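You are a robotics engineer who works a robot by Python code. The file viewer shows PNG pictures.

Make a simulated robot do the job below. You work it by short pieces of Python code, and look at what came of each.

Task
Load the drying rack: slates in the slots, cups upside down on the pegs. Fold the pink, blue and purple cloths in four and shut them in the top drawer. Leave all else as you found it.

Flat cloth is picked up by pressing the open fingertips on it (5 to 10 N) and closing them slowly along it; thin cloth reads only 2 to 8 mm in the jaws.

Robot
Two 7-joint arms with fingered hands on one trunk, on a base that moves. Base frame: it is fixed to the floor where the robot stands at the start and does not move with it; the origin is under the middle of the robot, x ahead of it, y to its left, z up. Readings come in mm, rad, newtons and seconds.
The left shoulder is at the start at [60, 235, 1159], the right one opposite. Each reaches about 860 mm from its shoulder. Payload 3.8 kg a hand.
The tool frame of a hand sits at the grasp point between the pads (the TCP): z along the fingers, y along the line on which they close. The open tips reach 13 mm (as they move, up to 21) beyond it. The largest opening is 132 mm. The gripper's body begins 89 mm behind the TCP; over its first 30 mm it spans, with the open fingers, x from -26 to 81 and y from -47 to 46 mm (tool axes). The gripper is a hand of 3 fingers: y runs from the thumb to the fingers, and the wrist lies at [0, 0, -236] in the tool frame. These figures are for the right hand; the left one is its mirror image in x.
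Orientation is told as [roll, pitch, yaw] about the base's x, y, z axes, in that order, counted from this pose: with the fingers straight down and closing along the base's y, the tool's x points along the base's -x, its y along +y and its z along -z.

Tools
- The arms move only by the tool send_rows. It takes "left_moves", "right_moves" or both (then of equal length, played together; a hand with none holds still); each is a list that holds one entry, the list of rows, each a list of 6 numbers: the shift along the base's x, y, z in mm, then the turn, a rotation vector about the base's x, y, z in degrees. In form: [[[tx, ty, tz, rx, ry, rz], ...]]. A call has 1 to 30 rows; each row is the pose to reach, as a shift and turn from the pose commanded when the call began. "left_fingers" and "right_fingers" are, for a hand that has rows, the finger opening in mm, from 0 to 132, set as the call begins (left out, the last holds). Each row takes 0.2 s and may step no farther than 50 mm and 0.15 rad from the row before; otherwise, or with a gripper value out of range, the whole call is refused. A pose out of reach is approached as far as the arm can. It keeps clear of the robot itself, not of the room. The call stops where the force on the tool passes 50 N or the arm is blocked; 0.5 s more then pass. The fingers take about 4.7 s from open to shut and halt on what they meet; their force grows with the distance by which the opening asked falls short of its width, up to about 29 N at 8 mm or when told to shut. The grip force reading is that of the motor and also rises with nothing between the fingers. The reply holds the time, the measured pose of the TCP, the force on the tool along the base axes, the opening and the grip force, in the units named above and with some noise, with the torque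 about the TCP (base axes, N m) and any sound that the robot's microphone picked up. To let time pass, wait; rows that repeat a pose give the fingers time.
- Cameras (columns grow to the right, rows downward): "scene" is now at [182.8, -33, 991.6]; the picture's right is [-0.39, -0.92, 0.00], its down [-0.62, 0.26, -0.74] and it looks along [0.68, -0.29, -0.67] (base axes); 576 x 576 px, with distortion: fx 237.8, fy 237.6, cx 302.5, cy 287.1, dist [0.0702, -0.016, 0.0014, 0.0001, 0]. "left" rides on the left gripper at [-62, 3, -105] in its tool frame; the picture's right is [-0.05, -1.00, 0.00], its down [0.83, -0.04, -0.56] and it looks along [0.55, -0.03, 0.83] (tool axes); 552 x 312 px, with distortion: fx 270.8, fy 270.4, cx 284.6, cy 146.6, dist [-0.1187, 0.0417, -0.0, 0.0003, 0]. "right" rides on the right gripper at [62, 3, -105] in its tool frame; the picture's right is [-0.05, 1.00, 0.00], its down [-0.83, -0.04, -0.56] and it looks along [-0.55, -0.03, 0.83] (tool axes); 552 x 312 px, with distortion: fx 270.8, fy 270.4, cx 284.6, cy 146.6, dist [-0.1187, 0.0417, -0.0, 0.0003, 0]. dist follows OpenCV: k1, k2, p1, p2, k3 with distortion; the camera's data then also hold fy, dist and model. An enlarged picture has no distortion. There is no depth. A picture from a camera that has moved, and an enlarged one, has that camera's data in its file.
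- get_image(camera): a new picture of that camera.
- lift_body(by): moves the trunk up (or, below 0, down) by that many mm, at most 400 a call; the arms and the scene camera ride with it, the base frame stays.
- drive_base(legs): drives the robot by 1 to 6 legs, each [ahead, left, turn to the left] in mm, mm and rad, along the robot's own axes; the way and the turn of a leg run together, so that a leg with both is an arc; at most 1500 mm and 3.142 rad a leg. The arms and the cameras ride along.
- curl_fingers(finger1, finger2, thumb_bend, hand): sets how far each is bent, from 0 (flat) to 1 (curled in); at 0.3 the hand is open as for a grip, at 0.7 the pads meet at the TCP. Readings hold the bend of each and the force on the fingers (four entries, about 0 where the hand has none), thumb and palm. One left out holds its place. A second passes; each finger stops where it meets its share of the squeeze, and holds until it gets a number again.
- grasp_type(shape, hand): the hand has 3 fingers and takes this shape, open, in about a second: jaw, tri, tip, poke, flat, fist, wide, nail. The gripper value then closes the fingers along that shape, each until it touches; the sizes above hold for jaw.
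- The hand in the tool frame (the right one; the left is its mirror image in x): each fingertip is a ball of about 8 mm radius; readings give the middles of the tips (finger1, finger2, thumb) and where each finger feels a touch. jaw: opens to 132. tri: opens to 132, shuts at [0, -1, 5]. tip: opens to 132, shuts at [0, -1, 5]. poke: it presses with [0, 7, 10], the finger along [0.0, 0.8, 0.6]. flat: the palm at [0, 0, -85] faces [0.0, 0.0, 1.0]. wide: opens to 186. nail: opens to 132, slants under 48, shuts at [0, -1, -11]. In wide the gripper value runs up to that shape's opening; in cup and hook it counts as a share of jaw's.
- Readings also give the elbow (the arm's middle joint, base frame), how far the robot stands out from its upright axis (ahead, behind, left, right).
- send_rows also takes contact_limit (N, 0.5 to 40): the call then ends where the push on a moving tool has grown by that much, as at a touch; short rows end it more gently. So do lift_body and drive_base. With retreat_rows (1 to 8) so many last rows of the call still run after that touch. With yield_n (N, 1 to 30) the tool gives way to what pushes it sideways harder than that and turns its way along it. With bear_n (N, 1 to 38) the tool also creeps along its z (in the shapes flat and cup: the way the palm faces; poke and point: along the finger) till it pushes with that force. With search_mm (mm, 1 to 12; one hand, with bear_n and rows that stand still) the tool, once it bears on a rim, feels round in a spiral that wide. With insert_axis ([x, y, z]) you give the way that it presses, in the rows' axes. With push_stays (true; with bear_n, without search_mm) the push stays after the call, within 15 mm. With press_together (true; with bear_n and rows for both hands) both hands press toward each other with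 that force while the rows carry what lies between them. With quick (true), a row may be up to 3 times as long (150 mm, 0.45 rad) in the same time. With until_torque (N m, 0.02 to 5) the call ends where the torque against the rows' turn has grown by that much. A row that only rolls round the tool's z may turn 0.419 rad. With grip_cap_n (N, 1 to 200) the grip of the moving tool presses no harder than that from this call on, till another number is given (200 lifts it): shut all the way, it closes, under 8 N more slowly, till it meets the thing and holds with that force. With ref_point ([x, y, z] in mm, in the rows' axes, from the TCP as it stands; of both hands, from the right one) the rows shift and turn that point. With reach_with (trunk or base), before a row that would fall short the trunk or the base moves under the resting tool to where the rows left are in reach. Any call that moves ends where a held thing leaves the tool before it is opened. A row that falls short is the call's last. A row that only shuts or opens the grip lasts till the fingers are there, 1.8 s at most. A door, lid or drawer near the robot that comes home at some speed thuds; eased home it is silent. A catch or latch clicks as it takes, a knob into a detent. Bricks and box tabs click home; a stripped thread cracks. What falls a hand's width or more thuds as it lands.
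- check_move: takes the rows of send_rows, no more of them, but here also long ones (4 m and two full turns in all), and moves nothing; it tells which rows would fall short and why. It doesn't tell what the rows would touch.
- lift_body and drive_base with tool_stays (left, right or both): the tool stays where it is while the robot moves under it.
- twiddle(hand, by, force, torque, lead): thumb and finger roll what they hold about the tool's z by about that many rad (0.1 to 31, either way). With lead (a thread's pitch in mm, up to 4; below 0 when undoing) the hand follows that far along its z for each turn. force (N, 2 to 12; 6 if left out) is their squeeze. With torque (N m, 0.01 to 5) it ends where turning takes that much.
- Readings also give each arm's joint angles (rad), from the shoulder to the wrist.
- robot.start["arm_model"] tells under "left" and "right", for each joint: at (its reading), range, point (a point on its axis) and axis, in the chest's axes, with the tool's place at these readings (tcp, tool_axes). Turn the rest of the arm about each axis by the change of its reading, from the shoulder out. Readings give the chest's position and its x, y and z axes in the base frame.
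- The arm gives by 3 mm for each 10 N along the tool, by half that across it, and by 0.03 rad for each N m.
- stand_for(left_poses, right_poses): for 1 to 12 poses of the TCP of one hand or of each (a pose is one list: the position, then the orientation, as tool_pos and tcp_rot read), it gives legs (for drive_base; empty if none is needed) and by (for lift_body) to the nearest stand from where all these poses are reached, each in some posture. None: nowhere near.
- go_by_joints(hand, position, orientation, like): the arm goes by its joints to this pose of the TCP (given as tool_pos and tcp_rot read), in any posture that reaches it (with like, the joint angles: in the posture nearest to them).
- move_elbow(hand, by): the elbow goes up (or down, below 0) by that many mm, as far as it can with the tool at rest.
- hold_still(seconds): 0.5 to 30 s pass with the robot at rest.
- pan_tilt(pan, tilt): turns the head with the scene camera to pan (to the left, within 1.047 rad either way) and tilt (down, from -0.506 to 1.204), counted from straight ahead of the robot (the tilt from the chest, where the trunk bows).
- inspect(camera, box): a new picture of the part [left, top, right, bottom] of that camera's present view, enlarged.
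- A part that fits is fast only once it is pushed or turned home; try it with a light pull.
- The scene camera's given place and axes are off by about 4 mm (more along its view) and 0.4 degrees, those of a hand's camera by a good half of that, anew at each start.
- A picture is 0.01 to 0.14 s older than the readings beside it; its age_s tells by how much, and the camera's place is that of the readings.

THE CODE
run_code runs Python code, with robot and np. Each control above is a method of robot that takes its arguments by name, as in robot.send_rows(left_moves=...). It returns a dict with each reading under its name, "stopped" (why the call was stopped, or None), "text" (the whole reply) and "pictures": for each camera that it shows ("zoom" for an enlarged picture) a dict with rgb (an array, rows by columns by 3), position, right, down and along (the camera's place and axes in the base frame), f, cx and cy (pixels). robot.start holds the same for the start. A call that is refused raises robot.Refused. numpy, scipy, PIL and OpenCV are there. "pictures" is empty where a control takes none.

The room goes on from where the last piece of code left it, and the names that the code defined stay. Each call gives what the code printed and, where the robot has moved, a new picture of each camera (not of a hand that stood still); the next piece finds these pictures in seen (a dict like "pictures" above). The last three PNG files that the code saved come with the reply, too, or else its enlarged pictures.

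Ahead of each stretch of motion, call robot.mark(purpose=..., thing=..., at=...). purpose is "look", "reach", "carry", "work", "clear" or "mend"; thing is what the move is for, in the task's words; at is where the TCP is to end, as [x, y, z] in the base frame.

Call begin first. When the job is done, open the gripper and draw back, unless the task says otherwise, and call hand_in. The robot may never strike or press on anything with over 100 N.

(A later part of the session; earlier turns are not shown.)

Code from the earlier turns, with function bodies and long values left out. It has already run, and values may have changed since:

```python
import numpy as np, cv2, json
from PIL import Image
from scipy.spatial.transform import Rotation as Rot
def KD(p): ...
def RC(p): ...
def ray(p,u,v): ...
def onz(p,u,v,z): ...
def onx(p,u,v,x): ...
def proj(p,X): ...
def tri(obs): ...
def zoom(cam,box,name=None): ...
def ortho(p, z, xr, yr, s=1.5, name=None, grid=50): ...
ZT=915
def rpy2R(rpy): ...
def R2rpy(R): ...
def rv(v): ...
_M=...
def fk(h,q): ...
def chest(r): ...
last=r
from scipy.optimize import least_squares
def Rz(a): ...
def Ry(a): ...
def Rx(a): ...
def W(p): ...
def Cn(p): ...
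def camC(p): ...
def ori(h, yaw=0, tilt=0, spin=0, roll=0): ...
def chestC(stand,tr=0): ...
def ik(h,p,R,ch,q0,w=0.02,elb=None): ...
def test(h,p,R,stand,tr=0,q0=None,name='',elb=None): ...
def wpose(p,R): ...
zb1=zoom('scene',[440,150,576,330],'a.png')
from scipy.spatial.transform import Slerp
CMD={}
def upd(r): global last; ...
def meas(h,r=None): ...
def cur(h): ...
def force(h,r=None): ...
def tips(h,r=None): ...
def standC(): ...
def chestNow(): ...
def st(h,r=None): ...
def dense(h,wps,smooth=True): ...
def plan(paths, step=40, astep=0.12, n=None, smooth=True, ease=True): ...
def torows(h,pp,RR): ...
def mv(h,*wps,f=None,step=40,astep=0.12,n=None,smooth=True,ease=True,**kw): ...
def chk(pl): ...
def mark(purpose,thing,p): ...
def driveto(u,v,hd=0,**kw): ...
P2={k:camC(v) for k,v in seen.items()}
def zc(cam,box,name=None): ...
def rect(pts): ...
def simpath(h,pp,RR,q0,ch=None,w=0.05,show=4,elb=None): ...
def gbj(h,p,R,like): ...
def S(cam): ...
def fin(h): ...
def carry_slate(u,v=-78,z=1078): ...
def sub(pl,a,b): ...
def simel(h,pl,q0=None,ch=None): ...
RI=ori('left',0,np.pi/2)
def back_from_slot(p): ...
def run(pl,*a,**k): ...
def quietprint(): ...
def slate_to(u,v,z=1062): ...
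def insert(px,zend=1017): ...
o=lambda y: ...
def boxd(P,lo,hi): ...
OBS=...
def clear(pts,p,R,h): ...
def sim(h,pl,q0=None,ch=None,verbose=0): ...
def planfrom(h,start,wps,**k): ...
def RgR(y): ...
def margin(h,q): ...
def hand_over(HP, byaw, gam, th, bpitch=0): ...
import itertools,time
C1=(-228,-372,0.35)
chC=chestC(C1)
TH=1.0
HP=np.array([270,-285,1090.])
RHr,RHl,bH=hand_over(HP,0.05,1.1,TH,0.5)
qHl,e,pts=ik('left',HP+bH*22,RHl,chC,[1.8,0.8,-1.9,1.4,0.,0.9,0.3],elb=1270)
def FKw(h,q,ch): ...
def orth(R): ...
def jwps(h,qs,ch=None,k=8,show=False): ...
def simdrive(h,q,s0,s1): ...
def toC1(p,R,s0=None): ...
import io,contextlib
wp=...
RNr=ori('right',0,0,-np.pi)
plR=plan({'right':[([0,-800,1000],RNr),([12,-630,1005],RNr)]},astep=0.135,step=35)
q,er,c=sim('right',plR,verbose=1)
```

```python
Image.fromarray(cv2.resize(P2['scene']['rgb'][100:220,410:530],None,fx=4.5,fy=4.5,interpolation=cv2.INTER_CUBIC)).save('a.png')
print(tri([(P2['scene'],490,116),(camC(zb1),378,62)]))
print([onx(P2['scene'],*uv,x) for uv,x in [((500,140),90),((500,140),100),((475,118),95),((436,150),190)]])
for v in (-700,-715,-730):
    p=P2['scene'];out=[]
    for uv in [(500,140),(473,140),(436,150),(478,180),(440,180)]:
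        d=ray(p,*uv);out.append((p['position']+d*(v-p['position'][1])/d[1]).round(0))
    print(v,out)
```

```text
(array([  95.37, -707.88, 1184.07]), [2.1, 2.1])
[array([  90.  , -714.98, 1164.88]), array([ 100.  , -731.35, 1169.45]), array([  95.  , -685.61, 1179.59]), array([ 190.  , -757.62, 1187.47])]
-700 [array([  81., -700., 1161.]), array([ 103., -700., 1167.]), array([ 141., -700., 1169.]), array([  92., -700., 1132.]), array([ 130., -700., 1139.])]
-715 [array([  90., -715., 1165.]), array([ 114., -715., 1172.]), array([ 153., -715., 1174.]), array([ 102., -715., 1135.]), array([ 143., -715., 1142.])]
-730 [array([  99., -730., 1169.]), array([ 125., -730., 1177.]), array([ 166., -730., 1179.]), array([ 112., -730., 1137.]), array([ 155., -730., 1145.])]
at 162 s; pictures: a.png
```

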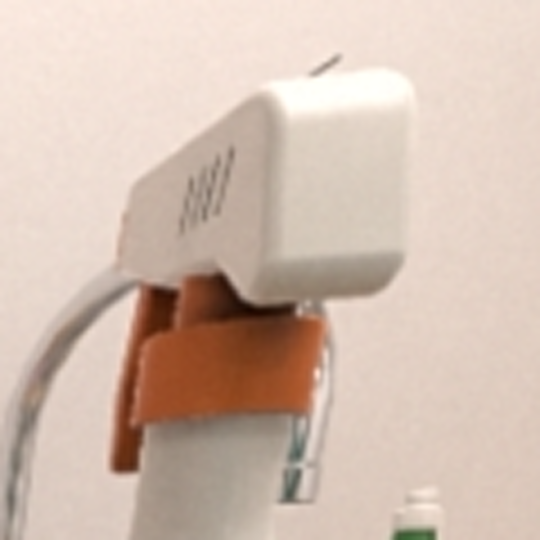

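```python
OBS['bottletop']=([90,-740,1060],[185,-690,1188])
p=meas('left')[0];CMD.clear()
mark('clear','slate',p+[-30,0,55])
r=mv('left',(None,None),n=1,hold=2,f=76,quiet=True)
plL=plan({'left':[(p+[-26,0,25],RI),(p+[-12,-40,75],RI),([285,-310,1110],ori('left',-0.55,1.35))]},astep=0.135,step=42)
ql,er,c=sim('left',plL)
n=len(plL['left'][0])
plR=plan({'right':[([0,-800,1000],RNr),([12,-630,1005],RNr)]},n=n)
qr,er2,c2=sim('right',plR)
pl={**plL,**plR};t=chk(pl)
qW,e,pts=ik('left',HP+bH*112,RHl,chC,qHl,elb=1280);print(qW,e,pts[3]);simdrive('left',qW,standC(),C1)
w=jwps('left',[ql,qW],show=True)
if 'fall short' not in t and c>10 and c2>15:
    r=run(pl,{'right':76})
```

```text
left joints allow a turn about the tool's z of: [6.283, -2.094]
left rows 9 err 0.0 clear 54 counter @8 min margin 0.04 J4 maxstep 0.18 end [ 0.66  0.82 -0.32  2.21  0.6  -0.91  2.08] [ -68.   16. 1010.]
right rows 9 err 0.0 clear 33 bottle @6 min margin 0.02 J4 maxstep 0.25 end [ 1.14  1.17 -0.7   2.49  1.72 -1.8  -0.03] [ -26. -918. 1169.]
every row is in reach
left fingertips at the last pose, as now bent (base frame): [[744.0, -174.0, 1120.0], [739.0, -171.0, 1097.0], [681.0, -243.0, 1109.0]]
right fingertips at the last pose, as now bent (base frame): [[390.0, -406.0, 1000.0], [413.0, -410.0, 1000.0], [380.0, -555.0, 1001.0]]
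[ 1.85  0.81 -1.68  1.05 -0.1   1.29  0.49] 7.607504883159653e-05 [ -41.36   55.59 1280.03]
left drive clear (np.float64(66.40709070797686), 'wall') end [ 265. -187. 1144.]
    [ 314. -362. 1144.] [ 0.79 -0.61 -0.05] el [ -33.    3. 1034.] wr [ 127. -218. 1157.] 59 counter
    [ 327. -412. 1171.] [ 0.7  -0.71  0.08] el [  -3.  -11. 1062.] wr [ 161. -244. 1152.] 83 counter
    [ 325. -456. 1188.] [ 0.56 -0.81  0.16] el [  21.  -26. 1094.] wr [ 194. -264. 1149.] 90 slates
    [ 314. -490. 1193.] [ 0.38 -0.91  0.18] el [  41.  -40. 1129.] wr [ 224. -276. 1151.] 89 slates
    [ 298. -509. 1185.] [ 0.18 -0.98  0.1 ] el [  55.  -55. 1166.] wr [ 255. -278. 1160.] 97 slates
    [ 283. -506. 1169.] [-0.   -1.   -0.05] el [  63.  -69. 1205.] wr [ 284. -270. 1180.] 117 slates
    [ 273. -479. 1154.] [-0.15 -0.95 -0.26] el [  65.  -83. 1244.] wr [ 309. -253. 1214.] 147 slates
    [ 268. -428. 1150.] [-0.25 -0.84 -0.48] el [  62.  -95. 1284.] wr [ 328. -230. 1263.] 187 slates
left p [ 286.  -309.2 1109. ] z [ 0.83 -0.51 -0.22] y [ 0.52  0.86 -0.  ] F [-0.1  0.8  0.5] M [ 0.01  0.06 -0.1 ] open 75.9 grip 0.1 elbow [ -68.   21. 1017.] q [ 0.66  0.85 -0.35  2.2   0.59 -0.89  2.12] stop None
right p [  11.6 -630.2 1005.1] z [ 0.01  0.   -1.  ] y [0. 1. 0.] F [-0.2  0.3  0.1] M [-0.06 -0.03  0.  ] open 75.2 grip 0.0 elbow [ -28. -920. 1177.] q [ 1.17  1.2  -0.74  2.5   1.72 -1.77 -0.03] stop None
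   left joints allow a turn about the tool's z of: [6.283, -1.92] | right joints allow a turn about the tool's z of: [2.967, -2.967]
at 167 s; pictures: scene, right, left
```

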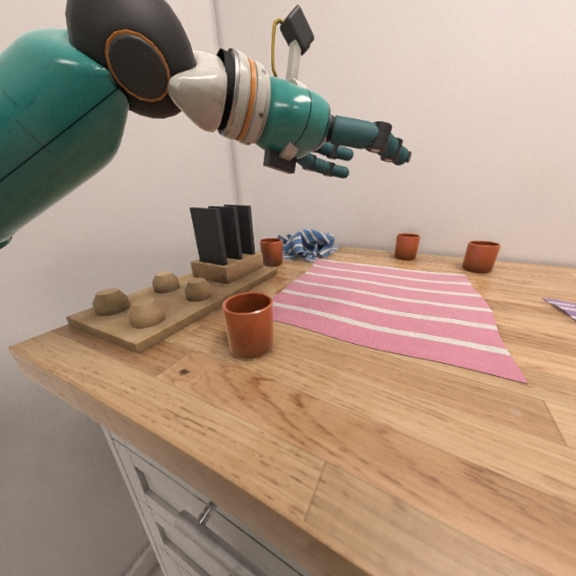

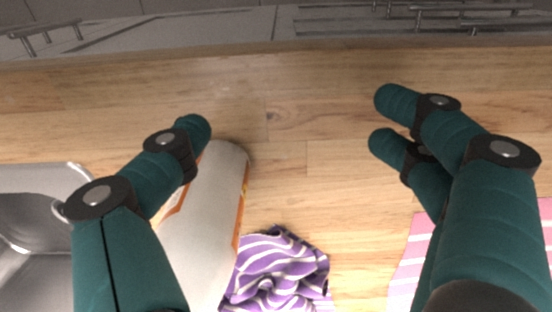

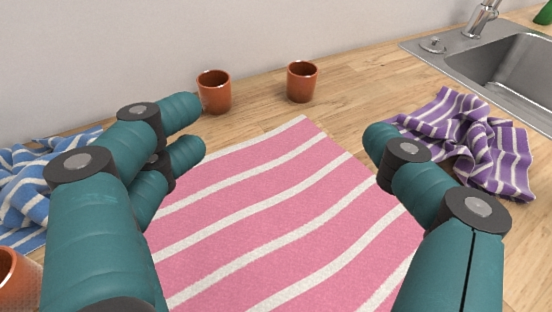

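```python
P3={k:camC(v) for k,v in seen.items()}
zB=zc('left',[180,50,340,130])
Image.fromarray(zB['rgb']).save('a.png')
pw,Rw,_=FKw('left',qW,chestNow())
mark('reach','cup',HP+bH*112)
r=gbj('left',pw,orth(Rw),qW)
r=upd(robot.move_elbow(hand='right',by=215));CMD.clear();st('right')
simdrive('right',last['right_joint angles'],standC(),C1);simdrive('left',last['left_joint angles'],standC(),C1)
```

```text
left p [ 265.7 -427.7 1160.8] z [-0.24 -0.84 -0.49] y [-0.93  0.05  0.37] F [-0.3  0.3  0.4] M [ 0.05 -0.04  0.06] open 75.9 grip 0.0 elbow [  59.  -90. 1286.] q [ 1.84  0.83 -1.62  1.07 -0.15  1.28  0.52] stop None
right p [  12.2 -630.1 1004.5] z [ 0.01 -0.   -1.  ] y [-0.  1. -0.] F [-0.1  0.1  0.1] M [-0.02 -0.01  0.  ] open 75.2 grip 0.0 elbow [ -66. -880. 1385.] q [ 2.3   1.32 -2.1   2.5   1.83 -1.04 -0.18] stop None
right drive clear (np.float64(44.93040907490098), 'bottle') end [  93. -465.  999.]
left drive clear (np.float64(63.196595558907745), 'wall') end [ 264. -188. 1151.]
at 174 s; pictures: scene, left, a.png
```

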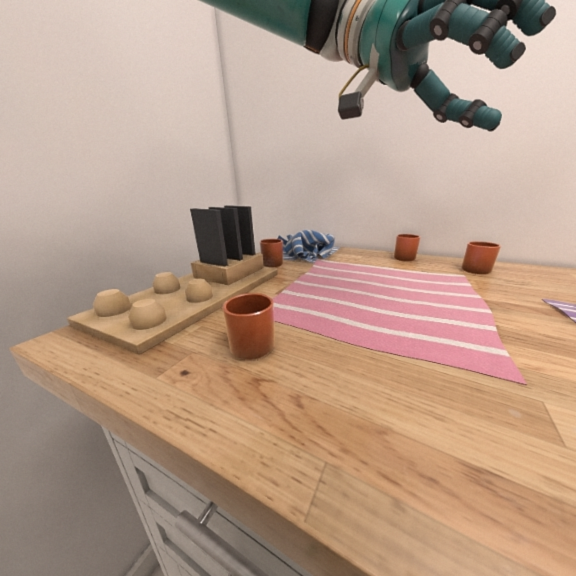

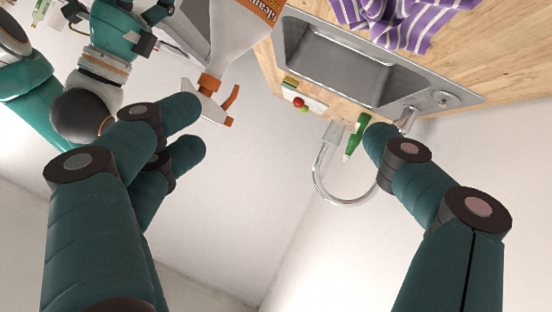

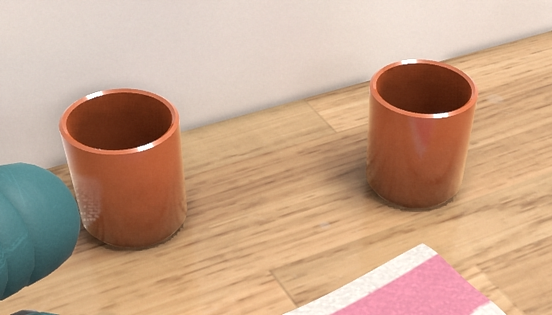

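```python
mark('reach','cup',[526,-501,952])
r=driveto(*C1);st('left');st('right')
upd(robot.pan_tilt(pan=0.02,tilt=0.3));
```

```text
stand [-225.88 -372.5     0.35] None [630.0, 280.0, 420.0, 520.0]
left p [ 261.3 -188.6 1160.7] z [ 0.06 -0.87 -0.49] y [-0.89 -0.27  0.37] F [-0.5  0.   0.1] M [ 0.03 -0.04  0.07] open 75.9 grip 0.1 elbow [ -49.   57. 1286.] q [ 1.84  0.82 -1.62  1.06 -0.15  1.28  0.52] stop None
right p [  93.4 -465.4 1005. ] z [ 0.01  0.   -1.  ] y [-0.35  0.94 -0.  ] F [0.2 0.2 0. ] M [-0.05  0.04  0.  ] open 75.2 grip 0.2 elbow [ 106. -728. 1385.] q [ 2.3   1.32 -2.1   2.5   1.83 -1.04 -0.18] stop None
at 177 s; pictures: scene, right, left
```

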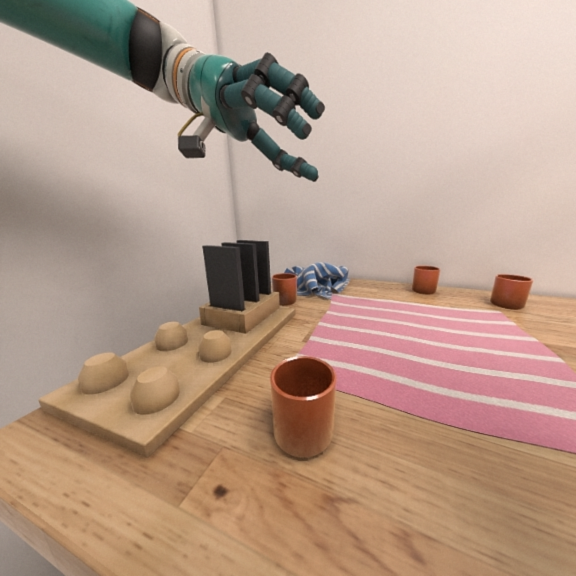

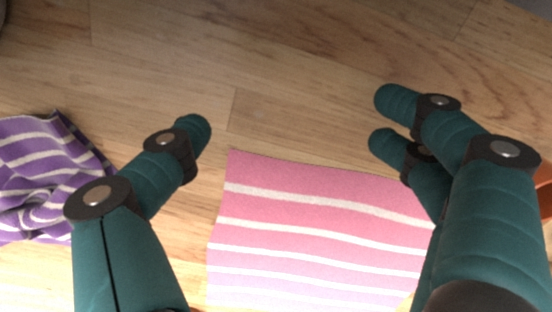

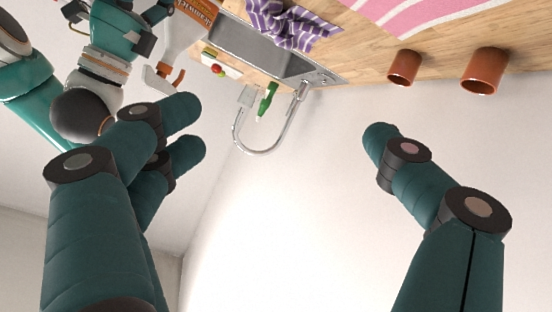

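```python
P4={k:camC(v) for k,v in seen.items()}
zA=zc('scene',[245,345,365,465],'a.png');zP=zc('scene',[60,250,320,430],'b.png');zC=zc('scene',[400,240,540,330],'c.png')
```

```text
at 177 s; pictures: a.png, b.png, c.png
```

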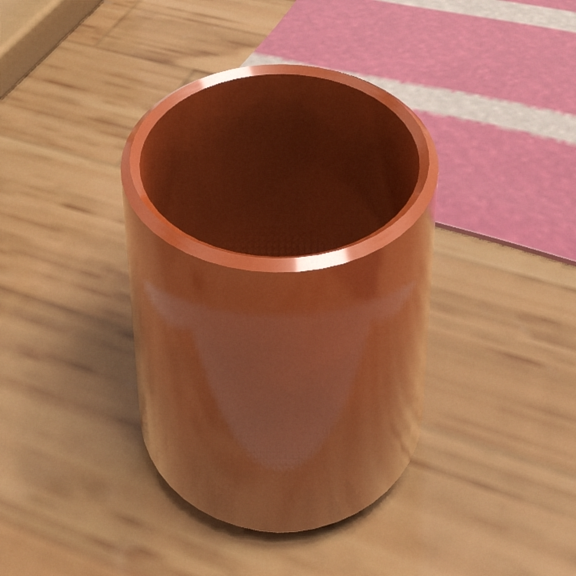

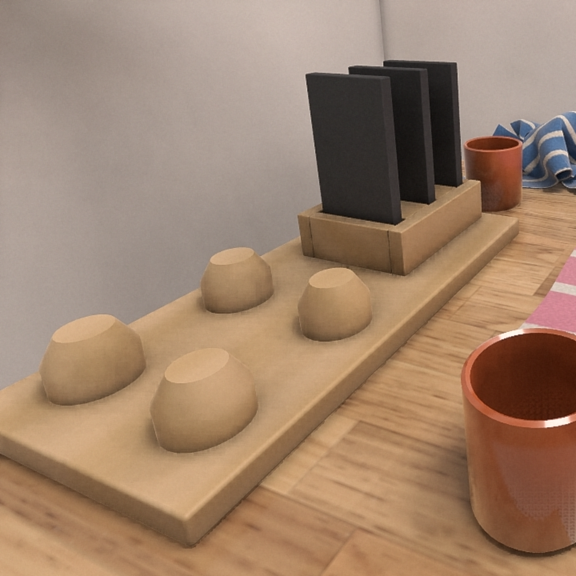

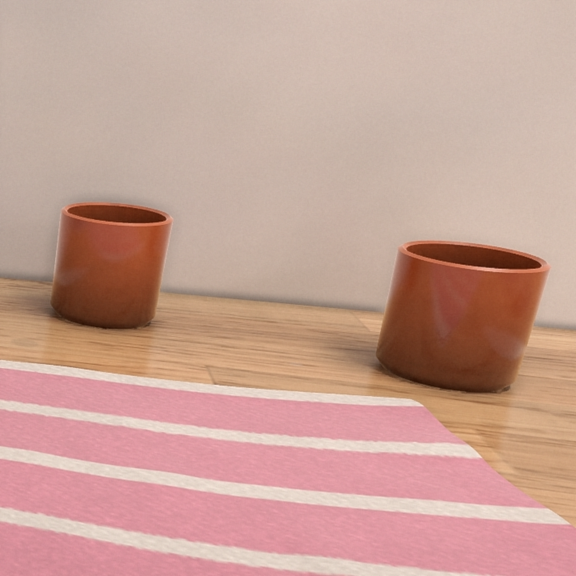

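```python
def circ(p,px,z):
    P=np.array([onz(p,*uv,z)[:2] for uv in px]);A=np.c_[2*P,np.ones(len(P))];s_=np.linalg.lstsq(A,(P**2).sum(1),rcond=None)[0]
    return s_[:2],np.sqrt(s_[2]+s_[:2]@s_[:2])
print('A base',circ(zA,[(143,440),(180,497),(283,532),(380,500),(419,445)],ZT+2))
for z in (971,974,977): print('A rim',z,circ(zA,[(121,168),(280,64),(438,168),(283,272),(165,240),(400,238)],z),circ(zA,[(139,168),(280,74),(420,168),(283,256)],z)[1])
for n,uv in dict(FL=(84,330),FR=(197,366),RL=(233,256),RR=(331,277)).items(): print(n,onz(zP,*uv,953.5))
print('peg base',circ(zP,[(153,422),(165,448),(195,451),(240,432),(257,402)],926))
print('B',tri([(zC,117,214),(zB,119,121)]),'C',tri([(zC,474,257),(zB,423,88)]))
print('D',onz(zP,493,143,974))
for z in (974,): print('B',circ(zB,[(59,127),(120,88),(180,114),(122,153)],z),'C',circ(zB,[(369,84),(425,59),(478,93),(422,118)],z))
```

```text
A base (array([ 114.33, -243.41]), np.float64(25.57018245776655))
A rim 971 (array([ 110.94, -244.36]), np.float64(25.80367515280099)) 22.750323293689846
A rim 974 (array([ 107.26, -245.78]), np.float64(25.164970322287843)) 22.187196479490904
A rim 977 (array([ 103.58, -247.2 ]), np.float64(24.52626549177876)) 21.62406966529207
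FL [ 86.22 -41.26 953.5 ]
FR [  86.46 -109.86  953.5 ]
RL [163.84 -40.1  953.5 ]
RR [ 164.27 -108.55  953.5 ]
peg base (array([  89.12, -105.2 ]), np.float64(19.614410484370275))
B (array([ 562.03, -362.97,  970.39]), [6.4, 6.4]) C (array([ 533.48, -505.2 ,  966.9 ]), [6.3, 6.3])
D [ 375.81 -101.19  974.  ]
B (array([ 554.34, -355.38]), np.float64(25.611916126312913)) C (array([ 519.73, -489.51]), np.float64(25.99910881910371))
at 177 s; pictures: none, as the robot has not moved
```

```python
ZG=950
cC=np.array([528,-501,ZG]);RgC=ori('right',0.1,TH)
pre=cC-RgC[:,2]*75
pl=plan({'right':[([200,-450,1030],ori('right',0.7,0.35,-2.4)),([350,-480,1030],ori('right',0.3,0.8,-0.9)),(pre,RgC)]},astep=0.135)
q,er,c=sim('right',pl);t=chk(pl)
if 'fall short' not in t and c>20:
    mark('reach','cup',cC);r=run(pl,{'right':80})
```

```text
right rows 27 err 0.0 clear 35 bottletop @26 min margin 0.02 J4 maxstep 0.15 end [ 2.06  1.17 -2.45  1.9   0.36 -0.79 -2.47] [ 150. -696. 1335.]
every row is in reach
right fingertips at the last pose, as now bent (base frame): [[865.0, -472.0, 1001.0], [852.0, -471.0, 981.0], [862.0, -380.0, 992.0]]
right p [ 465.  -507.6  999.8] z [ 0.84  0.09 -0.53] y [ 0.1  -0.99 -0.  ] F [ 0.  -0.7 -1.1] M [-0.05  0.    0.13] open 78.5 grip 0.0 elbow [ 146. -729. 1312.] q [ 1.94  1.28 -2.24  1.92  0.39 -0.85 -2.66] stop None
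   right joints allow a turn about the tool's z of: [6.283, -0.524]
at 183 s; pictures: scene, right
```

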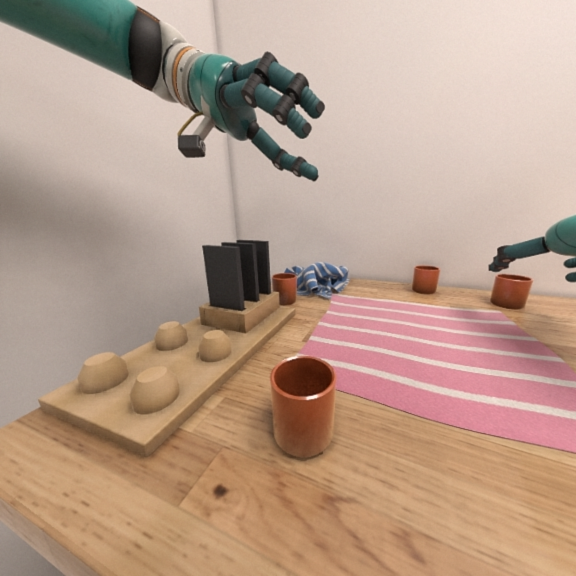

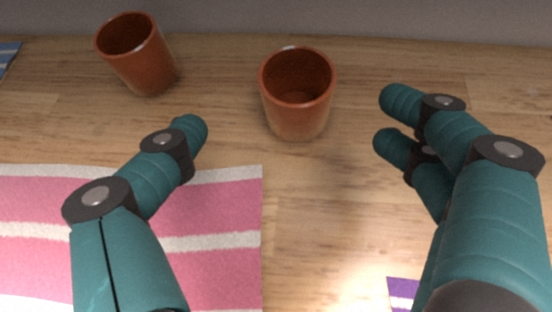

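```python
def now():
    r=robot.get_image(camera='scene');print([k for k in r.keys()][:8]);return r
r0=now()
print(last['chest position'],last['trunk travel left (down, up)'],last['chest axes'])
def clr(h):
    p,R,pts=FKw(h,last[h+'_joint angles'],chestNow());print(h,'clear',clear(pts,p,R,h))
clr('right')
zc1=zc('right',[60,0,360,150],'a.png')
```

```text
['stopped', 'text', 'taken', 'pictures']
[171.6, -196.6, 1184.9] [-484.0, -3.0] [[0.9728, 0.2041, -0.1093], [-0.2053, 0.9787, 0.0], [0.1069, 0.0224, 0.994]]
right clear (np.float64(12.758800344253011), 'bottletop')
at 183 s; pictures: a.png
```

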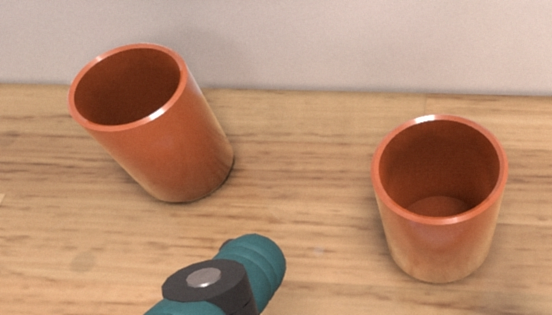

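```python
g=robot.get_image(camera='left');Image.fromarray(g['pictures']['left']['rgb']).save('a.png');print(g['text'][:300])
zz=zc('left',[80,0,280,130],'b.png')
print(circ(zc1,[(372,168),(440,114),(508,168),(440,224)],969.5),circ(zc1,[(69,95),(135,43),(188,76),(112,132)],969.5))
```

```text
taken
(array([ 523.08, -509.44]), np.float64(25.55432112070339)) (array([ 561.34, -373.59]), np.float64(25.98054187360524))
at 183 s; pictures: a.png, b.png
```

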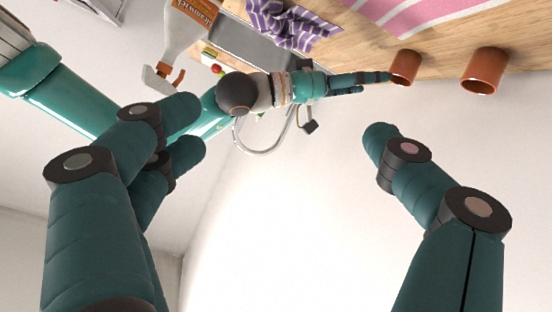

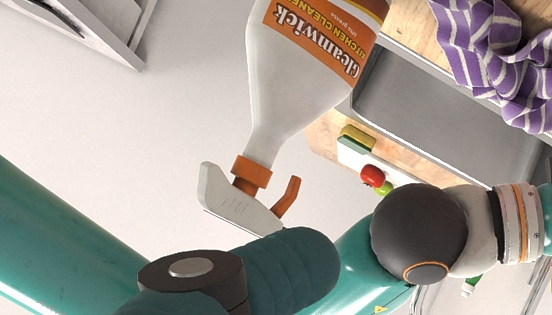

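```python
CMD.clear()
cC=np.array([523.3,-509.4,ZG])
pl=plan({'right':[(cC,RgC)]},step=25)
q,er,c=sim('right',pl,verbose=1)
def to_hand(c,Rg,HP=HP):
    s_=Slerp([0,1],Rot.from_matrix([Rg,RHr]))
    return [(c+[0,0,30],Rg),((c+HP)/2*[1,1,0]+[0,0,1050],s_(0.45).as_matrix()),(HP,RHr)]
pl2=planfrom('right',(cC,RgC),to_hand(cC,RgC),astep=0.135);sim('right',pl2,q,verbose=2);
```

```text
0 [ 1.91  1.25 -2.24  1.88  0.39 -0.82 -2.65] [ 150. -723. 1307.] 10 bottletop e0
   1 [ 1.86  1.21 -2.23  1.78  0.37 -0.77 -2.63] [ 160. -712. 1295.] 8 bottletop e0
   2 [ 1.81  1.16 -2.22  1.67  0.37 -0.71 -2.62] [ 168. -700. 1282.] 5 bottletop e0
   3 [ 1.78  1.13 -2.21  1.62  0.37 -0.68 -2.62] [ 172. -694. 1274.] 3 bottletop e0
right rows 4 err 0.0 clear 3 bottletop @3 min margin 0.33 J3 maxstep 0.10 end [ 1.78  1.13 -2.21  1.62  0.37 -0.68 -2.62] [ 172. -694. 1274.]
   0 [ 1.84  1.16 -2.23  1.64  0.42 -0.68 -2.66] [ 167. -697. 1288.] 13 bottletop e0
   2 [ 1.91  1.24 -2.2   1.7   0.53 -0.59 -2.63] [ 152. -719. 1307.] 21 bottletop e0
   4 [ 1.92  1.32 -2.12  1.82  0.58 -0.58 -2.49] [ 140. -739. 1311.] 21 bottletop e0
   6 [ 1.88  1.37 -2.    1.97  0.54 -0.62 -2.26] [ 133. -753. 1306.] 19 bottletop e0
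   8 [ 1.8   1.4  -1.87  2.09  0.45 -0.65 -1.99] [ 131. -763. 1295.] 11 bottletop e0
   10 [ 1.68  1.42 -1.73  2.18  0.32 -0.68 -1.71] [ 131. -771. 1279.] -1 bottletop e0
   12 [ 1.55  1.4  -1.59  2.26  0.17 -0.74 -1.41] [ 135. -773. 1258.] -16 bottletop e0
   14 [ 1.42  1.35 -1.47  2.33  0.   -0.85 -1.13] [ 143. -768. 1230.] -36 bottletop e0
   16 [ 1.29  1.25 -1.38  2.38 -0.15 -0.99 -0.9 ] [ 154. -754. 1195.] -56 bottletop e0
   18 [ 1.21  1.15 -1.33  2.4  -0.27 -1.1  -0.77] [ 162. -737. 1162.] -62 bottletop e0
right rows 19 err 0.0 clear -62 bottletop @17 min margin 0.11 J4 maxstep 0.15 end [ 1.21  1.15 -1.33  2.4  -0.27 -1.1  -0.77] [ 162. -737. 1162.]
at 183 s; pictures: none, as the robot has not moved
```

```python
def qsim(h,pl,q0,ch=None):
    f=io.StringIO()
    with contextlib.redirect_stdout(f): o=sim(h,pl,q0,ch)
    return o+(f.getvalue().strip(),)
ch=chestNow()
qC,e,pts=ik('right',cC,RgC,ch,[1.98,0.98,-2.5,1.6,0.31,-0.61,-2.29],elb=1300);print(qC,pts[3])
t0=time.time();res=[]
for HPx,byaw,gam,bp in itertools.product([(330,-300,1080),(360,-340,1100),(300,-250,1110)],(0.0,0.35),(0.5,0.85,1.2),(0.0,0.3)):
    HPx_=np.array(HPx,float);Rr,Rl,b=hand_over(HPx_,byaw,gam,TH,bp)
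    s_=Slerp([0,1],Rot.from_matrix([RgC,Rr]))
    pl=planfrom('right',(cC,RgC),[(cC+[0,0,30],RgC),((cC+HPx_)/2*[1,1,0]+[0,0,1050],s_(0.4).as_matrix()),(HPx_,Rr)],astep=0.147,step=49,ease=False)
    q,er,c,txt=qsim('right',pl,qC)
    pL=HPx_+b*24;ql,el,ptl=ik('left',pL,Rl,ch,qHl,elb=1270);cl=clear(ptl,pL,Rl,'left')
    res.append((min(c,cl[0]+10)-3*(er+el),HPx,byaw,gam,bp,txt[6:],'| L e%.0f'%el,ql,'%.0f %s'%cl))
res.sort(key=lambda x:-x[0])
for x in res[:12]: print(*x[1:])
print(time.time()-t0)
```

```text
[ 1.92  1.03 -2.46  1.61  0.31 -0.63 -2.38] [ 175.14 -661.08 1300.07]
(300, -250, 1110) 0.0 0.5 0.3 rows 15 err 0.0 clear 51 bottletop @14 min margin 0.02 J3 maxstep 0.21 end [ 1.99  1.22 -1.82  2.06  0.94 -0.42 -1.03] [ 149. -701. 1334.] | L e0 [ 1.94  0.39 -2.55  0.65  0.92  1.59  0.69] 55 slates
(300, -250, 1110) 0.35 0.5 0.3 rows 15 err 0.0 clear 45 bottletop @14 min margin 0.02 J3 maxstep 0.25 end [ 1.96  1.22 -1.85  1.85  2.45 -0.3  -2.77] [ 151. -706. 1326.] | L e0 [ 1.79  0.87 -1.76  1.36  0.22  0.77  0.92] 49 wall
(300, -250, 1110) 0.35 0.85 0.0 rows 13 err 0.0 clear 52 bottletop @0 min margin 0.03 J3 maxstep 0.16 end [ 2.07  1.2  -1.91  2.06  0.91 -0.4  -1.51] [ 145. -694. 1349.] | L e0 [ 1.84  0.75 -2.12  1.32  0.96  1.05 -0.01] 20 slates
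(300, -250, 1110) 0.35 0.5 0.0 rows 13 err 0.0 clear 56 bottletop @0 min margin 0.02 J3 maxstep 0.24 end [ 2.22  1.09 -2.05  1.81  2.18 -0.45 -2.46] [ 137. -660. 1382.] | L e0 [ 1.84  0.75 -2.12  1.32  0.96  1.05  0.34] 20 slates
(330, -300, 1080) 0.0 0.5 0.3 rows 15 err 0.0 clear 37 bottletop @14 min margin 0.02 J3 maxstep 0.22 end [ 1.9   1.32 -1.86  2.03  0.98 -0.3  -1.21] [ 140. -737. 1314.] | L e3 [ 1.71  0.21 -1.98  0.21  0.39  1.58  0.91] 50 slates
(300, -250, 1110) 0.0 0.5 0.0 rows 14 err 0.0 clear 54 bottletop @0 min margin 0.03 J3 maxstep 0.19 end [ 2.34  1.02 -2.13  1.94  1.52 -0.47 -1.44] [ 122. -636. 1411.] | L e0 [ 1.76  0.33 -2.55  0.5   1.18  1.73  0.66] 18 slates
(360, -340, 1100) 0.35 0.85 0.0 rows 12 err 0.0 clear 53 bottletop @0 min margin 0.02 J3 maxstep 0.16 end [ 2.26  1.31 -2.32  1.94  1.8  -0.06 -2.49] [ 114. -729. 1372.] | L e0 [ 1.97  0.3  -2.51  1.01  1.47  1.22 -0.02] 10 slates
(360, -340, 1100) 0.35 0.5 0.0 rows 13 err 0.0 clear 55 bottletop @0 min margin 0.02 J3 maxstep 0.26 end [ 2.1   1.27 -2.03  1.69  2.4  -0.58 -2.89] [ 133. -718. 1351.] | L e0 [ 1.97  0.3  -2.53  1.01  1.49  1.23  0.33] 10 slates
(300, -250, 1110) 0.0 0.85 0.3 rows 15 err 0.0 clear 16 bottletop @14 min margin 0.06 J3 maxstep 0.16 end [ 1.76  1.17 -1.61  2.23  0.35 -0.86 -0.79] [ 169. -696. 1285.] | L e0 [ 1.94  0.39 -2.55  0.65  0.92  1.59  0.34] 37 slates
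(330, -300, 1080) 0.35 0.5 0.3 rows 15 err 0.0 clear 15 bottletop @14 min margin 0.02 J3 maxstep 0.27 end [ 1.74  1.32 -1.69  1.79  2.49 -0.4  -2.97] [ 148. -742. 1285.] | L e0 [ 1.85  0.66 -1.93  1.23  0.49  0.76  0.75] 52 slates
(300, -250, 1110) 0.0 0.85 0.0 rows 13 err 0.0 clear 51 bottletop @0 min margin 0.06 J3 maxstep 0.16 end [ 2.07  1.07 -1.83  2.15  0.76 -0.86 -1.06] [ 155. -655. 1354.] | L e0 [ 1.76  0.33 -2.55  0.5   1.18  1.73  0.31] 4 slates
(300, -250, 1110) 0.0 1.2 0.0 rows 13 err 0.0 clear 43 bottletop @12 min margin 0.07 J3 maxstep 0.14 end [ 1.87  1.01 -1.74  2.26  0.28 -1.21 -1.02] [ 178. -644. 1302.] | L e0 [ 1.76  0.33 -2.55  0.5   1.18  1.73 -0.04] -2 slates
16.272252798080444
at 183 s; pictures: none, as the robot has not moved
```

```python
res=[]
for HPx,byaw,gam,bp in itertools.product([(280,-260,1130),(290,-270,1110)],(0.05,0.2),(0.65,0.85),(0.1,0.22)):
    HPx_=np.array(HPx,float);Rr,Rl,b=hand_over(HPx_,byaw,gam,TH,bp)
    s_=Slerp([0,1],Rot.from_matrix([RgC,Rr]))
    pl=planfrom('right',(cC,RgC),[(cC+[0,0,30],RgC),((cC+HPx_)/2*[1,1,0]+[0,0,1050],s_(0.4).as_matrix()),(HPx_,Rr)],astep=0.147,step=49,ease=False)
    q,er,c,txt=qsim('right',pl,qC)
    o=[]
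    for d in (24,85):
        pL=HPx_+b*d;ql,el,ptl=ik('left',pL,Rl,ch,qHl,elb=1270);cl=clear(ptl,pL,Rl,'left');o.append('e%.0f %.0f %s'%(el,*cl))
    print(HPx,byaw,gam,bp,txt[20:],'| L',ql,o)
```

```text
(280, -260, 1130) 0.05 0.65 0.1 0 clear 53 bottletop @0 min margin 0.04 J3 maxstep 0.18 end [ 2.21  1.18 -1.93  2.14  1.03 -0.59 -1.15] [ 130. -687. 1379.] | L [ 1.89  0.6  -2.38  0.83  0.88  1.6   0.47] ['e0 45 slates', 'e0 45 slates']
(280, -260, 1130) 0.05 0.65 0.22 0 clear 52 bottletop @0 min margin 0.04 J3 maxstep 0.18 end [ 2.06  1.25 -1.81  2.18  0.84 -0.57 -1.02] [ 139. -708. 1349.] | L [ 1.84  0.7  -2.02  0.87  0.46  1.45  0.64] ['e0 59 slates', 'e0 68 slates']
(280, -260, 1130) 0.05 0.85 0.1 0 clear 51 bottletop @0 min margin 0.06 J3 maxstep 0.17 end [ 2.05  1.18 -1.78  2.25  0.67 -0.82 -1.  ] [ 147. -689. 1349.] | L [ 1.89  0.6  -2.38  0.83  0.88  1.6   0.27] ['e0 35 slates', 'e0 35 slates']
(280, -260, 1130) 0.05 0.85 0.22 0 clear 42 bottletop @13 min margin 0.06 J3 maxstep 0.17 end [ 1.92  1.22 -1.69  2.28  0.51 -0.81 -0.89] [ 153. -705. 1322.] | L [ 1.84  0.7  -2.01  0.87  0.46  1.45  0.44] ['e0 49 slates', 'e0 59 slates']
(280, -260, 1130) 0.2 0.65 0.1 0 clear 54 bottletop @0 min margin 0.02 J3 maxstep 0.21 end [ 2.26  1.2  -2.05  2.09  1.2  -0.37 -1.43] [ 122. -693. 1387.] | L [ 1.8   0.87 -1.95  1.21  0.54  1.19  0.51] ['e0 52 slates', 'e0 46 wall']
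(280, -260, 1130) 0.2 0.65 0.22 0 clear 53 bottletop @0 min margin 0.02 J3 maxstep 0.21 end [ 2.1   1.27 -1.9   2.12  1.02 -0.35 -1.3 ] [ 132. -716. 1353.] | L [ 1.77  0.92 -1.77  1.23  0.26  1.11  0.72] ['e0 60 wall', 'e0 37 wall']
(280, -260, 1130) 0.2 0.85 0.1 0 clear 52 bottletop @0 min margin 0.05 J3 maxstep 0.17 end [ 2.03  1.25 -1.8   2.21  0.71 -0.61 -1.17] [ 141. -710. 1343.] | L [ 1.8   0.87 -1.95  1.21  0.54  1.19  0.31] ['e0 41 slates', 'e0 38 slates']
(280, -260, 1130) 0.2 0.85 0.22 0 clear 35 bottletop @13 min margin 0.05 J3 maxstep 0.17 end [ 1.87  1.29 -1.68  2.23  0.55 -0.58 -1.05] [ 146. -727. 1313.] | L [ 1.77  0.92 -1.77  1.23  0.26  1.11  0.52] ['e0 53 slates', 'e0 37 wall']
(290, -270, 1110) 0.05 0.65 0.1 0 clear 53 bottletop @0 min margin 0.04 J3 maxstep 0.18 end [ 2.14  1.2  -1.92  2.14  0.96 -0.57 -1.14] [ 136. -694. 1364.] | L [ 1.88  0.49 -2.55  0.75  1.05  1.66  0.43] ['e0 34 slates', 'e0 25 slates']
(290, -270, 1110) 0.05 0.65 0.22 0 clear 49 bottletop @14 min margin 0.04 J3 maxstep 0.18 end [ 1.98  1.26 -1.8   2.18  0.77 -0.55 -1.02] [ 143. -716. 1333.] | L [ 1.89  0.59 -2.27  0.8   0.7   1.51  0.54] ['e0 45 slates', 'e0 48 slates']
(290, -270, 1110) 0.05 0.85 0.1 0 clear 50 bottletop @12 min margin 0.06 J3 maxstep 0.17 end [ 1.98  1.2  -1.78  2.25  0.6  -0.8  -1.  ] [ 151. -697. 1333.] | L [ 1.88  0.49 -2.55  0.75  1.05  1.65  0.23] ['e0 26 slates', 'e0 15 slates']
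(290, -270, 1110) 0.05 0.85 0.22 0 clear 30 bottletop @13 min margin 0.06 J3 maxstep 0.17 end [ 1.84  1.24 -1.69  2.27  0.44 -0.79 -0.89] [ 155. -714. 1306.] | L [ 1.89  0.59 -2.27  0.8   0.7   1.51  0.34] ['e0 36 slates', 'e0 39 slates']
(290, -270, 1110) 0.2 0.65 0.1 0 clear 54 bottletop @0 min margin 0.02 J3 maxstep 0.21 end [ 2.19  1.22 -2.03  2.08  1.13 -0.36 -1.42] [ 130. -700. 1370.] | L [ 1.83  0.79 -2.09  1.16  0.67  1.23  0.43] ['e0 37 slates', 'e0 28 slates']
(290, -270, 1110) 0.2 0.65 0.22 0 clear 52 bottletop @13 min margin 0.02 J3 maxstep 0.21 end [ 2.01  1.29 -1.87  2.11  0.97 -0.34 -1.32] [ 137. -724. 1336.] | L [ 1.8   0.85 -1.88  1.18  0.37  1.12  0.64] ['e0 52 slates', 'e0 51 slates']
(290, -270, 1110) 0.2 0.85 0.1 0 clear 45 bottletop @12 min margin 0.05 J3 maxstep 0.18 end [ 1.95  1.27 -1.79  2.2   0.64 -0.58 -1.17] [ 145. -718. 1327.] | L [ 1.83  0.79 -2.09  1.16  0.67  1.23  0.23] ['e0 34 slates', 'e0 16 slates']
(290, -270, 1110) 0.2 0.85 0.22 0 clear 23 bottletop @13 min margin 0.05 J3 maxstep 0.18 end [ 1.79  1.31 -1.65  2.22  0.49 -0.56 -1.06] [ 148. -735. 1296.] | L [ 1.8   0.85 -1.88  1.18  0.37  1.12  0.44] ['e0 42 slates', 'e0 40 slates']
at 183 s; pictures: none, as the robot has not moved
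```

```python
HP=np.array([280,-265,1125.]);RHr,RHl,bH=hand_over(HP,0.1,0.72,TH,0.2)
mark('reach','cup',cC)
r=upd(robot.move_elbow(hand='right',by=30));CMD.clear();st('right')
pl=plan({'right':[(cC,RgC)]},step=25);q,er,c=sim('right',pl)
if c>15:
    r=run(pl);clr('right')
    print(tips('right'))
```

```text
right p [ 465.3 -506.9 1000.9] z [ 0.84  0.09 -0.53] y [ 0.1  -0.99 -0.01] F [-0.  -0.6 -1.3] M [-0.06 -0.02  0.1 ] open 78.5 grip 0.1 elbow [ 146. -696. 1343.] q [ 2.09  1.17 -2.48  1.91  0.34 -0.78 -2.45] stop None
right rows 4 err 0.0 clear 31 bottletop @3 min margin 0.09 J3 maxstep 0.10 end [ 1.9   1.05 -2.43  1.61  0.32 -0.63 -2.41] [ 175. -665. 1297.]
right p [ 524.1 -509.4  950. ] z [ 0.84  0.08 -0.54] y [ 0.1 -1.   0. ] F [-0.2 -0.7 -1.1] M [-0.05 -0.02  0.13] open 78.5 grip 0.2 elbow [ 173. -688. 1280.] q [ 1.81  1.12 -2.26  1.61  0.37 -0.67 -2.58] stop None
   right joints allow a turn about the tool's z of: [6.283, -0.698]
right clear (np.float64(9.163554936745463), 'bottletop')
[[ 540.12 -556.37  958.11]
 [ 525.78 -557.42  937.39]
 [ 522.49 -460.16  947.55]]
at 185 s; pictures: scene, right
```

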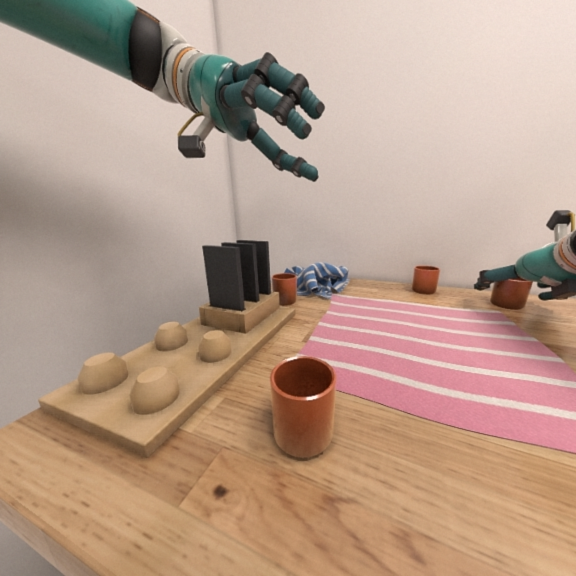

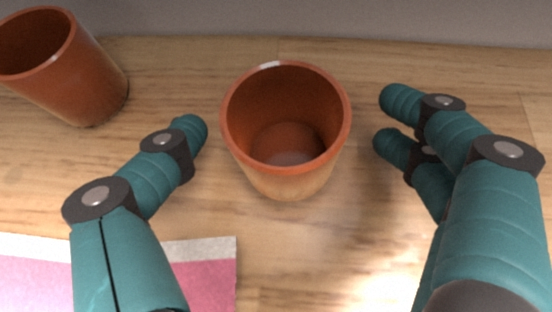

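```python
Rc=S('right');print(circ(Rc,[(220,118),(286,60),(351,117),(286,175)],969.5))
r=mv('right',(None,None),n=1,hold=3,f=35,grip_cap_n=12);fin('right')
def ik(h,p,R,ch,q0,w=0.02,elb=None,soft=0.0):
    c,C=ch;pc=C.T@(np.array(p,float)-c);Rc=C.T@R;m=_M[h];q0=np.clip(np.array(q0,float),m['rng'][:,0]+.03,m['rng'][:,1]-.03)
    def f(q):
        pp,RR,pts,_=fk(h,q);e=[(pp-pc)/10,Rot.from_matrix(RR@Rc.T).as_rotvec()*30,w*(q-q0)]
        if soft: e.append(soft*w*np.maximum(0,0.3-np.minimum(q-m['rng'][:,0],m['rng'][:,1]-q)))
        if elb is not None: e.append([((C@pts[3]+c)[2]-elb)/300])
        return np.concatenate(e)
    o=least_squares(f,q0,bounds=(m['rng'][:,0]+.02,m['rng'][:,1]-.02),max_nfev=80)
    pp,RR,pts,_=fk(h,o.x)
    return o.x,float(np.linalg.norm(pp-pc)+100*np.linalg.norm(Rot.from_matrix(RR@Rc.T).as_rotvec())),(C@pts.T).T+c
SOFT=1.5
def sim(h,pl,q0=None,ch=None,verbose=0):
    ch=ch or chestNow();q=np.array(last[h+'_joint angles'] if q0 is None else q0,float);E=[];Q=[];er=0;mc=(1e9,'',0)
    for i,(p,R) in enumerate(zip(*pl[h])):
        q,e,pts=ik(h,p,R,ch,q,w=0.05,soft=SOFT);E.append(pts[3]);Q.append(q);er=max(er,e);c=clear(pts,p,R,h)
        if c[0]<mc[0]: mc=(c[0],c[1],i)
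        if verbose and i%verbose==0: print('  ',i,q,pts[3].round(0),'%.0f %s e%.0f'%(*c,e))
    Q=np.array(Q);rg=_M[h]['rng'];mar=np.minimum(Q-rg[:,0],rg[:,1]-Q).min(0)
    print(h,'rows',len(Q),'err %.1f'%er,'clear %.0f %s @%d'%mc,'min margin %.2f J%d'%(mar.min(),mar.argmin()+1),'maxstep %.2f'%(np.abs(np.diff(Q,axis=0)).max() if len(Q)>1 else 0),'end',q,E[-1].round(0))
    return q,er,mc[0]
print('calib');sim('right',planfrom('right',([465.3,-506.9,1000.9],RgC),[(cC,RgC)],step=25),[2.09,1.17,-2.48,1.91,0.34,-0.78,-2.45])
def to_hand(c,Rg):
    s_=Slerp([0,1],Rot.from_matrix([Rg,RHr]))
    return [(c+[-3,3,40],Rg),((c+HP)/2*[1,1,0]+[0,0,1075],s_(0.4).as_matrix()),(HP,RHr)]
pl=plan({'right':to_hand(cC,RgC)},astep=0.135);sim('right',pl,verbose=2);
```

```text
(array([ 523.43, -509.99]), np.float64(25.423319725045733))
right p [ 523.8 -509.3  950.1] z [ 0.84  0.08 -0.54] y [ 0.1  -0.99  0.  ] F [ 0.1 -0.7 -1.1] M [-0.05 -0.01  0.14] open 45.9 grip 12.1 elbow [ 173. -688. 1280.] q [ 1.81  1.12 -2.26  1.61  0.37 -0.67 -2.58] stop None
   right joints allow a turn about the tool's z of: [6.283, -0.698]
[4.8, 6.0, 0.0, 0.0, 10.4, 0.0] [[12.3, 30.3, 5.1], [-12.2, 31.0, 5.5], [0.3, -30.5, 3.8]] [[11.4, 24.0, 2.7], [-11.0, 26.3, 6.4], [-0.7, -25.0, 2.3]]
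calib
right rows 4 err 0.0 clear 10 bottletop @3 min margin 0.19 J3 maxstep 0.10 end [ 1.81  1.11 -2.27  1.61  0.36 -0.67 -2.57] [ 173. -687. 1281.]
   0 [ 1.86  1.14 -2.27  1.64  0.41 -0.67 -2.63] [ 168. -693. 1293.] 17 bottletop e0
   2 [ 2.01  1.2  -2.27  1.72  0.68 -0.63 -2.7 ] [ 151. -703. 1328.] 46 bottletop e0
   4 [ 2.11  1.22 -2.22  1.83  0.9  -0.67 -2.63] [ 139. -706. 1350.] 62 bottletop e0
   6 [ 2.15  1.23 -2.13  1.93  1.04 -0.71 -2.46] [ 133. -705. 1361.] 71 bottletop e0
   8 [ 2.16  1.25 -2.05  1.98  1.13 -0.69 -2.28] [ 130. -708. 1364.] 72 bottletop e0
   10 [ 2.15  1.26 -1.97  2.04  1.16 -0.66 -2.05] [ 129. -713. 1362.] 71 bottletop e0
   12 [ 2.1   1.28 -1.88  2.1   1.1  -0.63 -1.77] [ 131. -717. 1355.] 65 bottletop e0
   14 [ 2.    1.28 -1.75  2.16  0.96 -0.62 -1.42] [ 138. -720. 1338.] 53 bottletop e0
   16 [ 1.89  1.28 -1.64  2.21  0.8  -0.64 -1.14] [ 146. -722. 1317.] 38 bottletop e0
right rows 17 err 0.0 clear 17 bottletop @0 min margin 0.29 J3 maxstep 0.18 end [ 1.89  1.28 -1.64  2.21  0.8  -0.64 -1.14] [ 146. -722. 1317.]
at 187 s; pictures: scene, right
```

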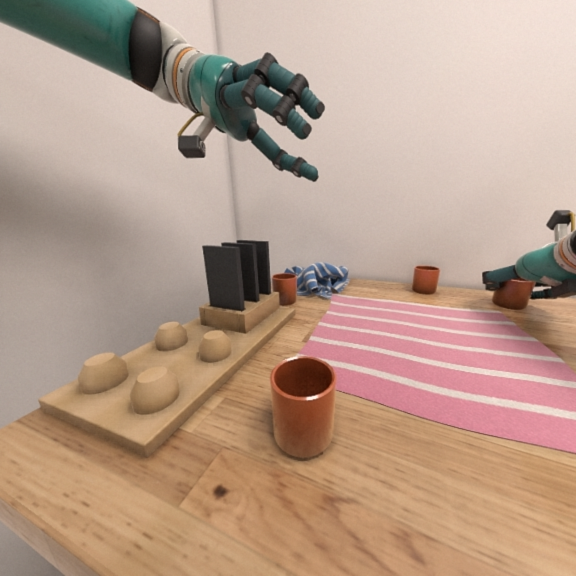

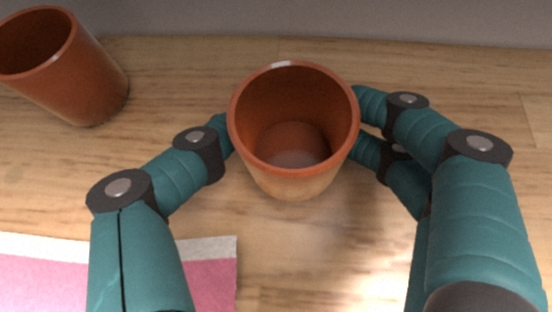

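```python
plR=plan({'right':to_hand(cC,RgC)},astep=0.135);n=len(plR['right'][0])
plL=plan({'left':[(HP+bH*100,RHl)]},n=n);sim('left',plL)
pl={**plR,**plL};t=chk(pl)
if 'fall short' not in t:
    mark('carry','cup',HP)
    r=run(sub(pl,0,2),{'left':74},quiet=True);fin('right')
    if last['right_grasp_force']>8 and not r['stopped']:
        r=run(sub(pl,2,99));fin('right');clr('right');clr('left')
```

```text
left rows 17 err 0.0 clear 51 wall @16 min margin 0.68 J6 maxstep 0.02 end [ 1.66  0.81 -1.59  0.98  0.1   1.32  0.73] [ -49.   71. 1233.]
every row is in reach
left fingertips at the last pose, as now bent (base frame): [[674.0, -70.0, 1170.0], [692.0, -74.0, 1186.0], [745.0, -60.0, 1110.0]]
right fingertips at the last pose, as now bent (base frame): [[692.0, -161.0, 1089.0], [684.0, -143.0, 1102.0], [734.0, -162.0, 1136.0]]
   left joints allow a turn about the tool's z of: [4.014, -2.793] | right joints allow a turn about the tool's z of: [6.283, -0.524]
[4.7, 5.8, 0.0, 0.0, 10.3, 0.0] [[12.3, 30.3, 5.1], [-12.2, 31.0, 5.5], [0.3, -30.5, 3.8]] [[10.9, 23.4, 2.7], [-12.0, 25.7, 5.4], [-1.7, -24.2, 2.1]]
right p [ 277.7 -265.6 1124.5] z [ 0.48  0.72 -0.5 ] y [-0.76  0.05 -0.65] F [-0.2 -1.1 -1.7] M [ 0.16 -0.02  0.05] open 45.9 grip 12.0 elbow [ 146. -724. 1318.] q [ 1.89  1.29 -1.65  2.22  0.77 -0.62 -1.12] stop None
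left p [ 270.6 -167.4 1145.6] z [ 0.1  -0.98 -0.2 ] y [-0.64 -0.21  0.73] F [-0.3 -0.   0.1] M [ 0.02 -0.01  0.05] open 74.9 grip 0.0 elbow [ -49.   71. 1231.] q [ 1.65  0.81 -1.57  0.98  0.09  1.32  0.73] stop None
   left joints allow a turn about the tool's z of: [4.189, -2.618] | right joints allow a turn about the tool's z of: [5.934, -3.142]
[4.9, 5.8, 0.0, 0.1, 10.1, 0.0] [[12.3, 30.3, 5.1], [-12.2, 31.0, 5.5], [0.3, -30.5, 3.8]] [[11.3, 23.6, 2.9], [-10.9, 26.4, 5.7], [-1.6, -24.1, 2.0]]
right clear (np.float64(38.24973691955236), 'bottletop')
left clear (np.float64(50.430883987950324), 'wall')
at 191 s; pictures: scene, right, left
```

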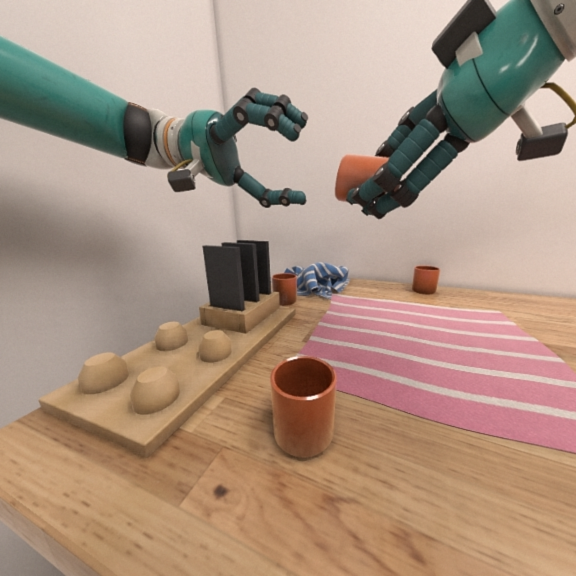

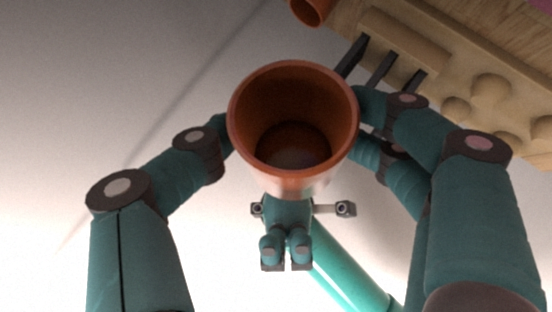

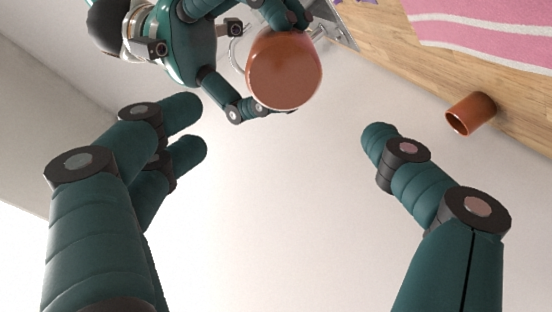

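```python
zh=zc('left',[220,15,350,120],'a.png');zs_=zc('scene',[310,130,420,230],'b.png')
pl_,Rl_=meas('left');pr_,Rr_=meas('right')
bc=pr_+bH*35
def draw_cup(p,c,b,name,r=25.5,H=54.5):
    im=p['rgb'].copy();e1=np.cross(b,[0,0,1.]) if abs(b[2])<0.9 else np.cross(b,[1.,0,0]);e1/=np.linalg.norm(e1);e2=np.cross(b,e1);t=np.linspace(0,2*np.pi,48)
    for d in (0,-H):
        uv=proj(p,c+b*d+r*(np.outer(np.cos(t),e1)+np.outer(np.sin(t),e2)))
        for u,v in uv: cv2.circle(im,(int(round(u)),int(round(v))),1,(0,255,0) if d==0 else (0,255,255),-1)
    Image.fromarray(im).save(name)
draw_cup(zh,bc,bH,'a.png');draw_cup(zs_,bc,bH,'b.png')
print(Rl_.T@(bc-pl_))
```

```text
[-3.04  0.89 65.66]
at 191 s; pictures: a.png, b.png
```

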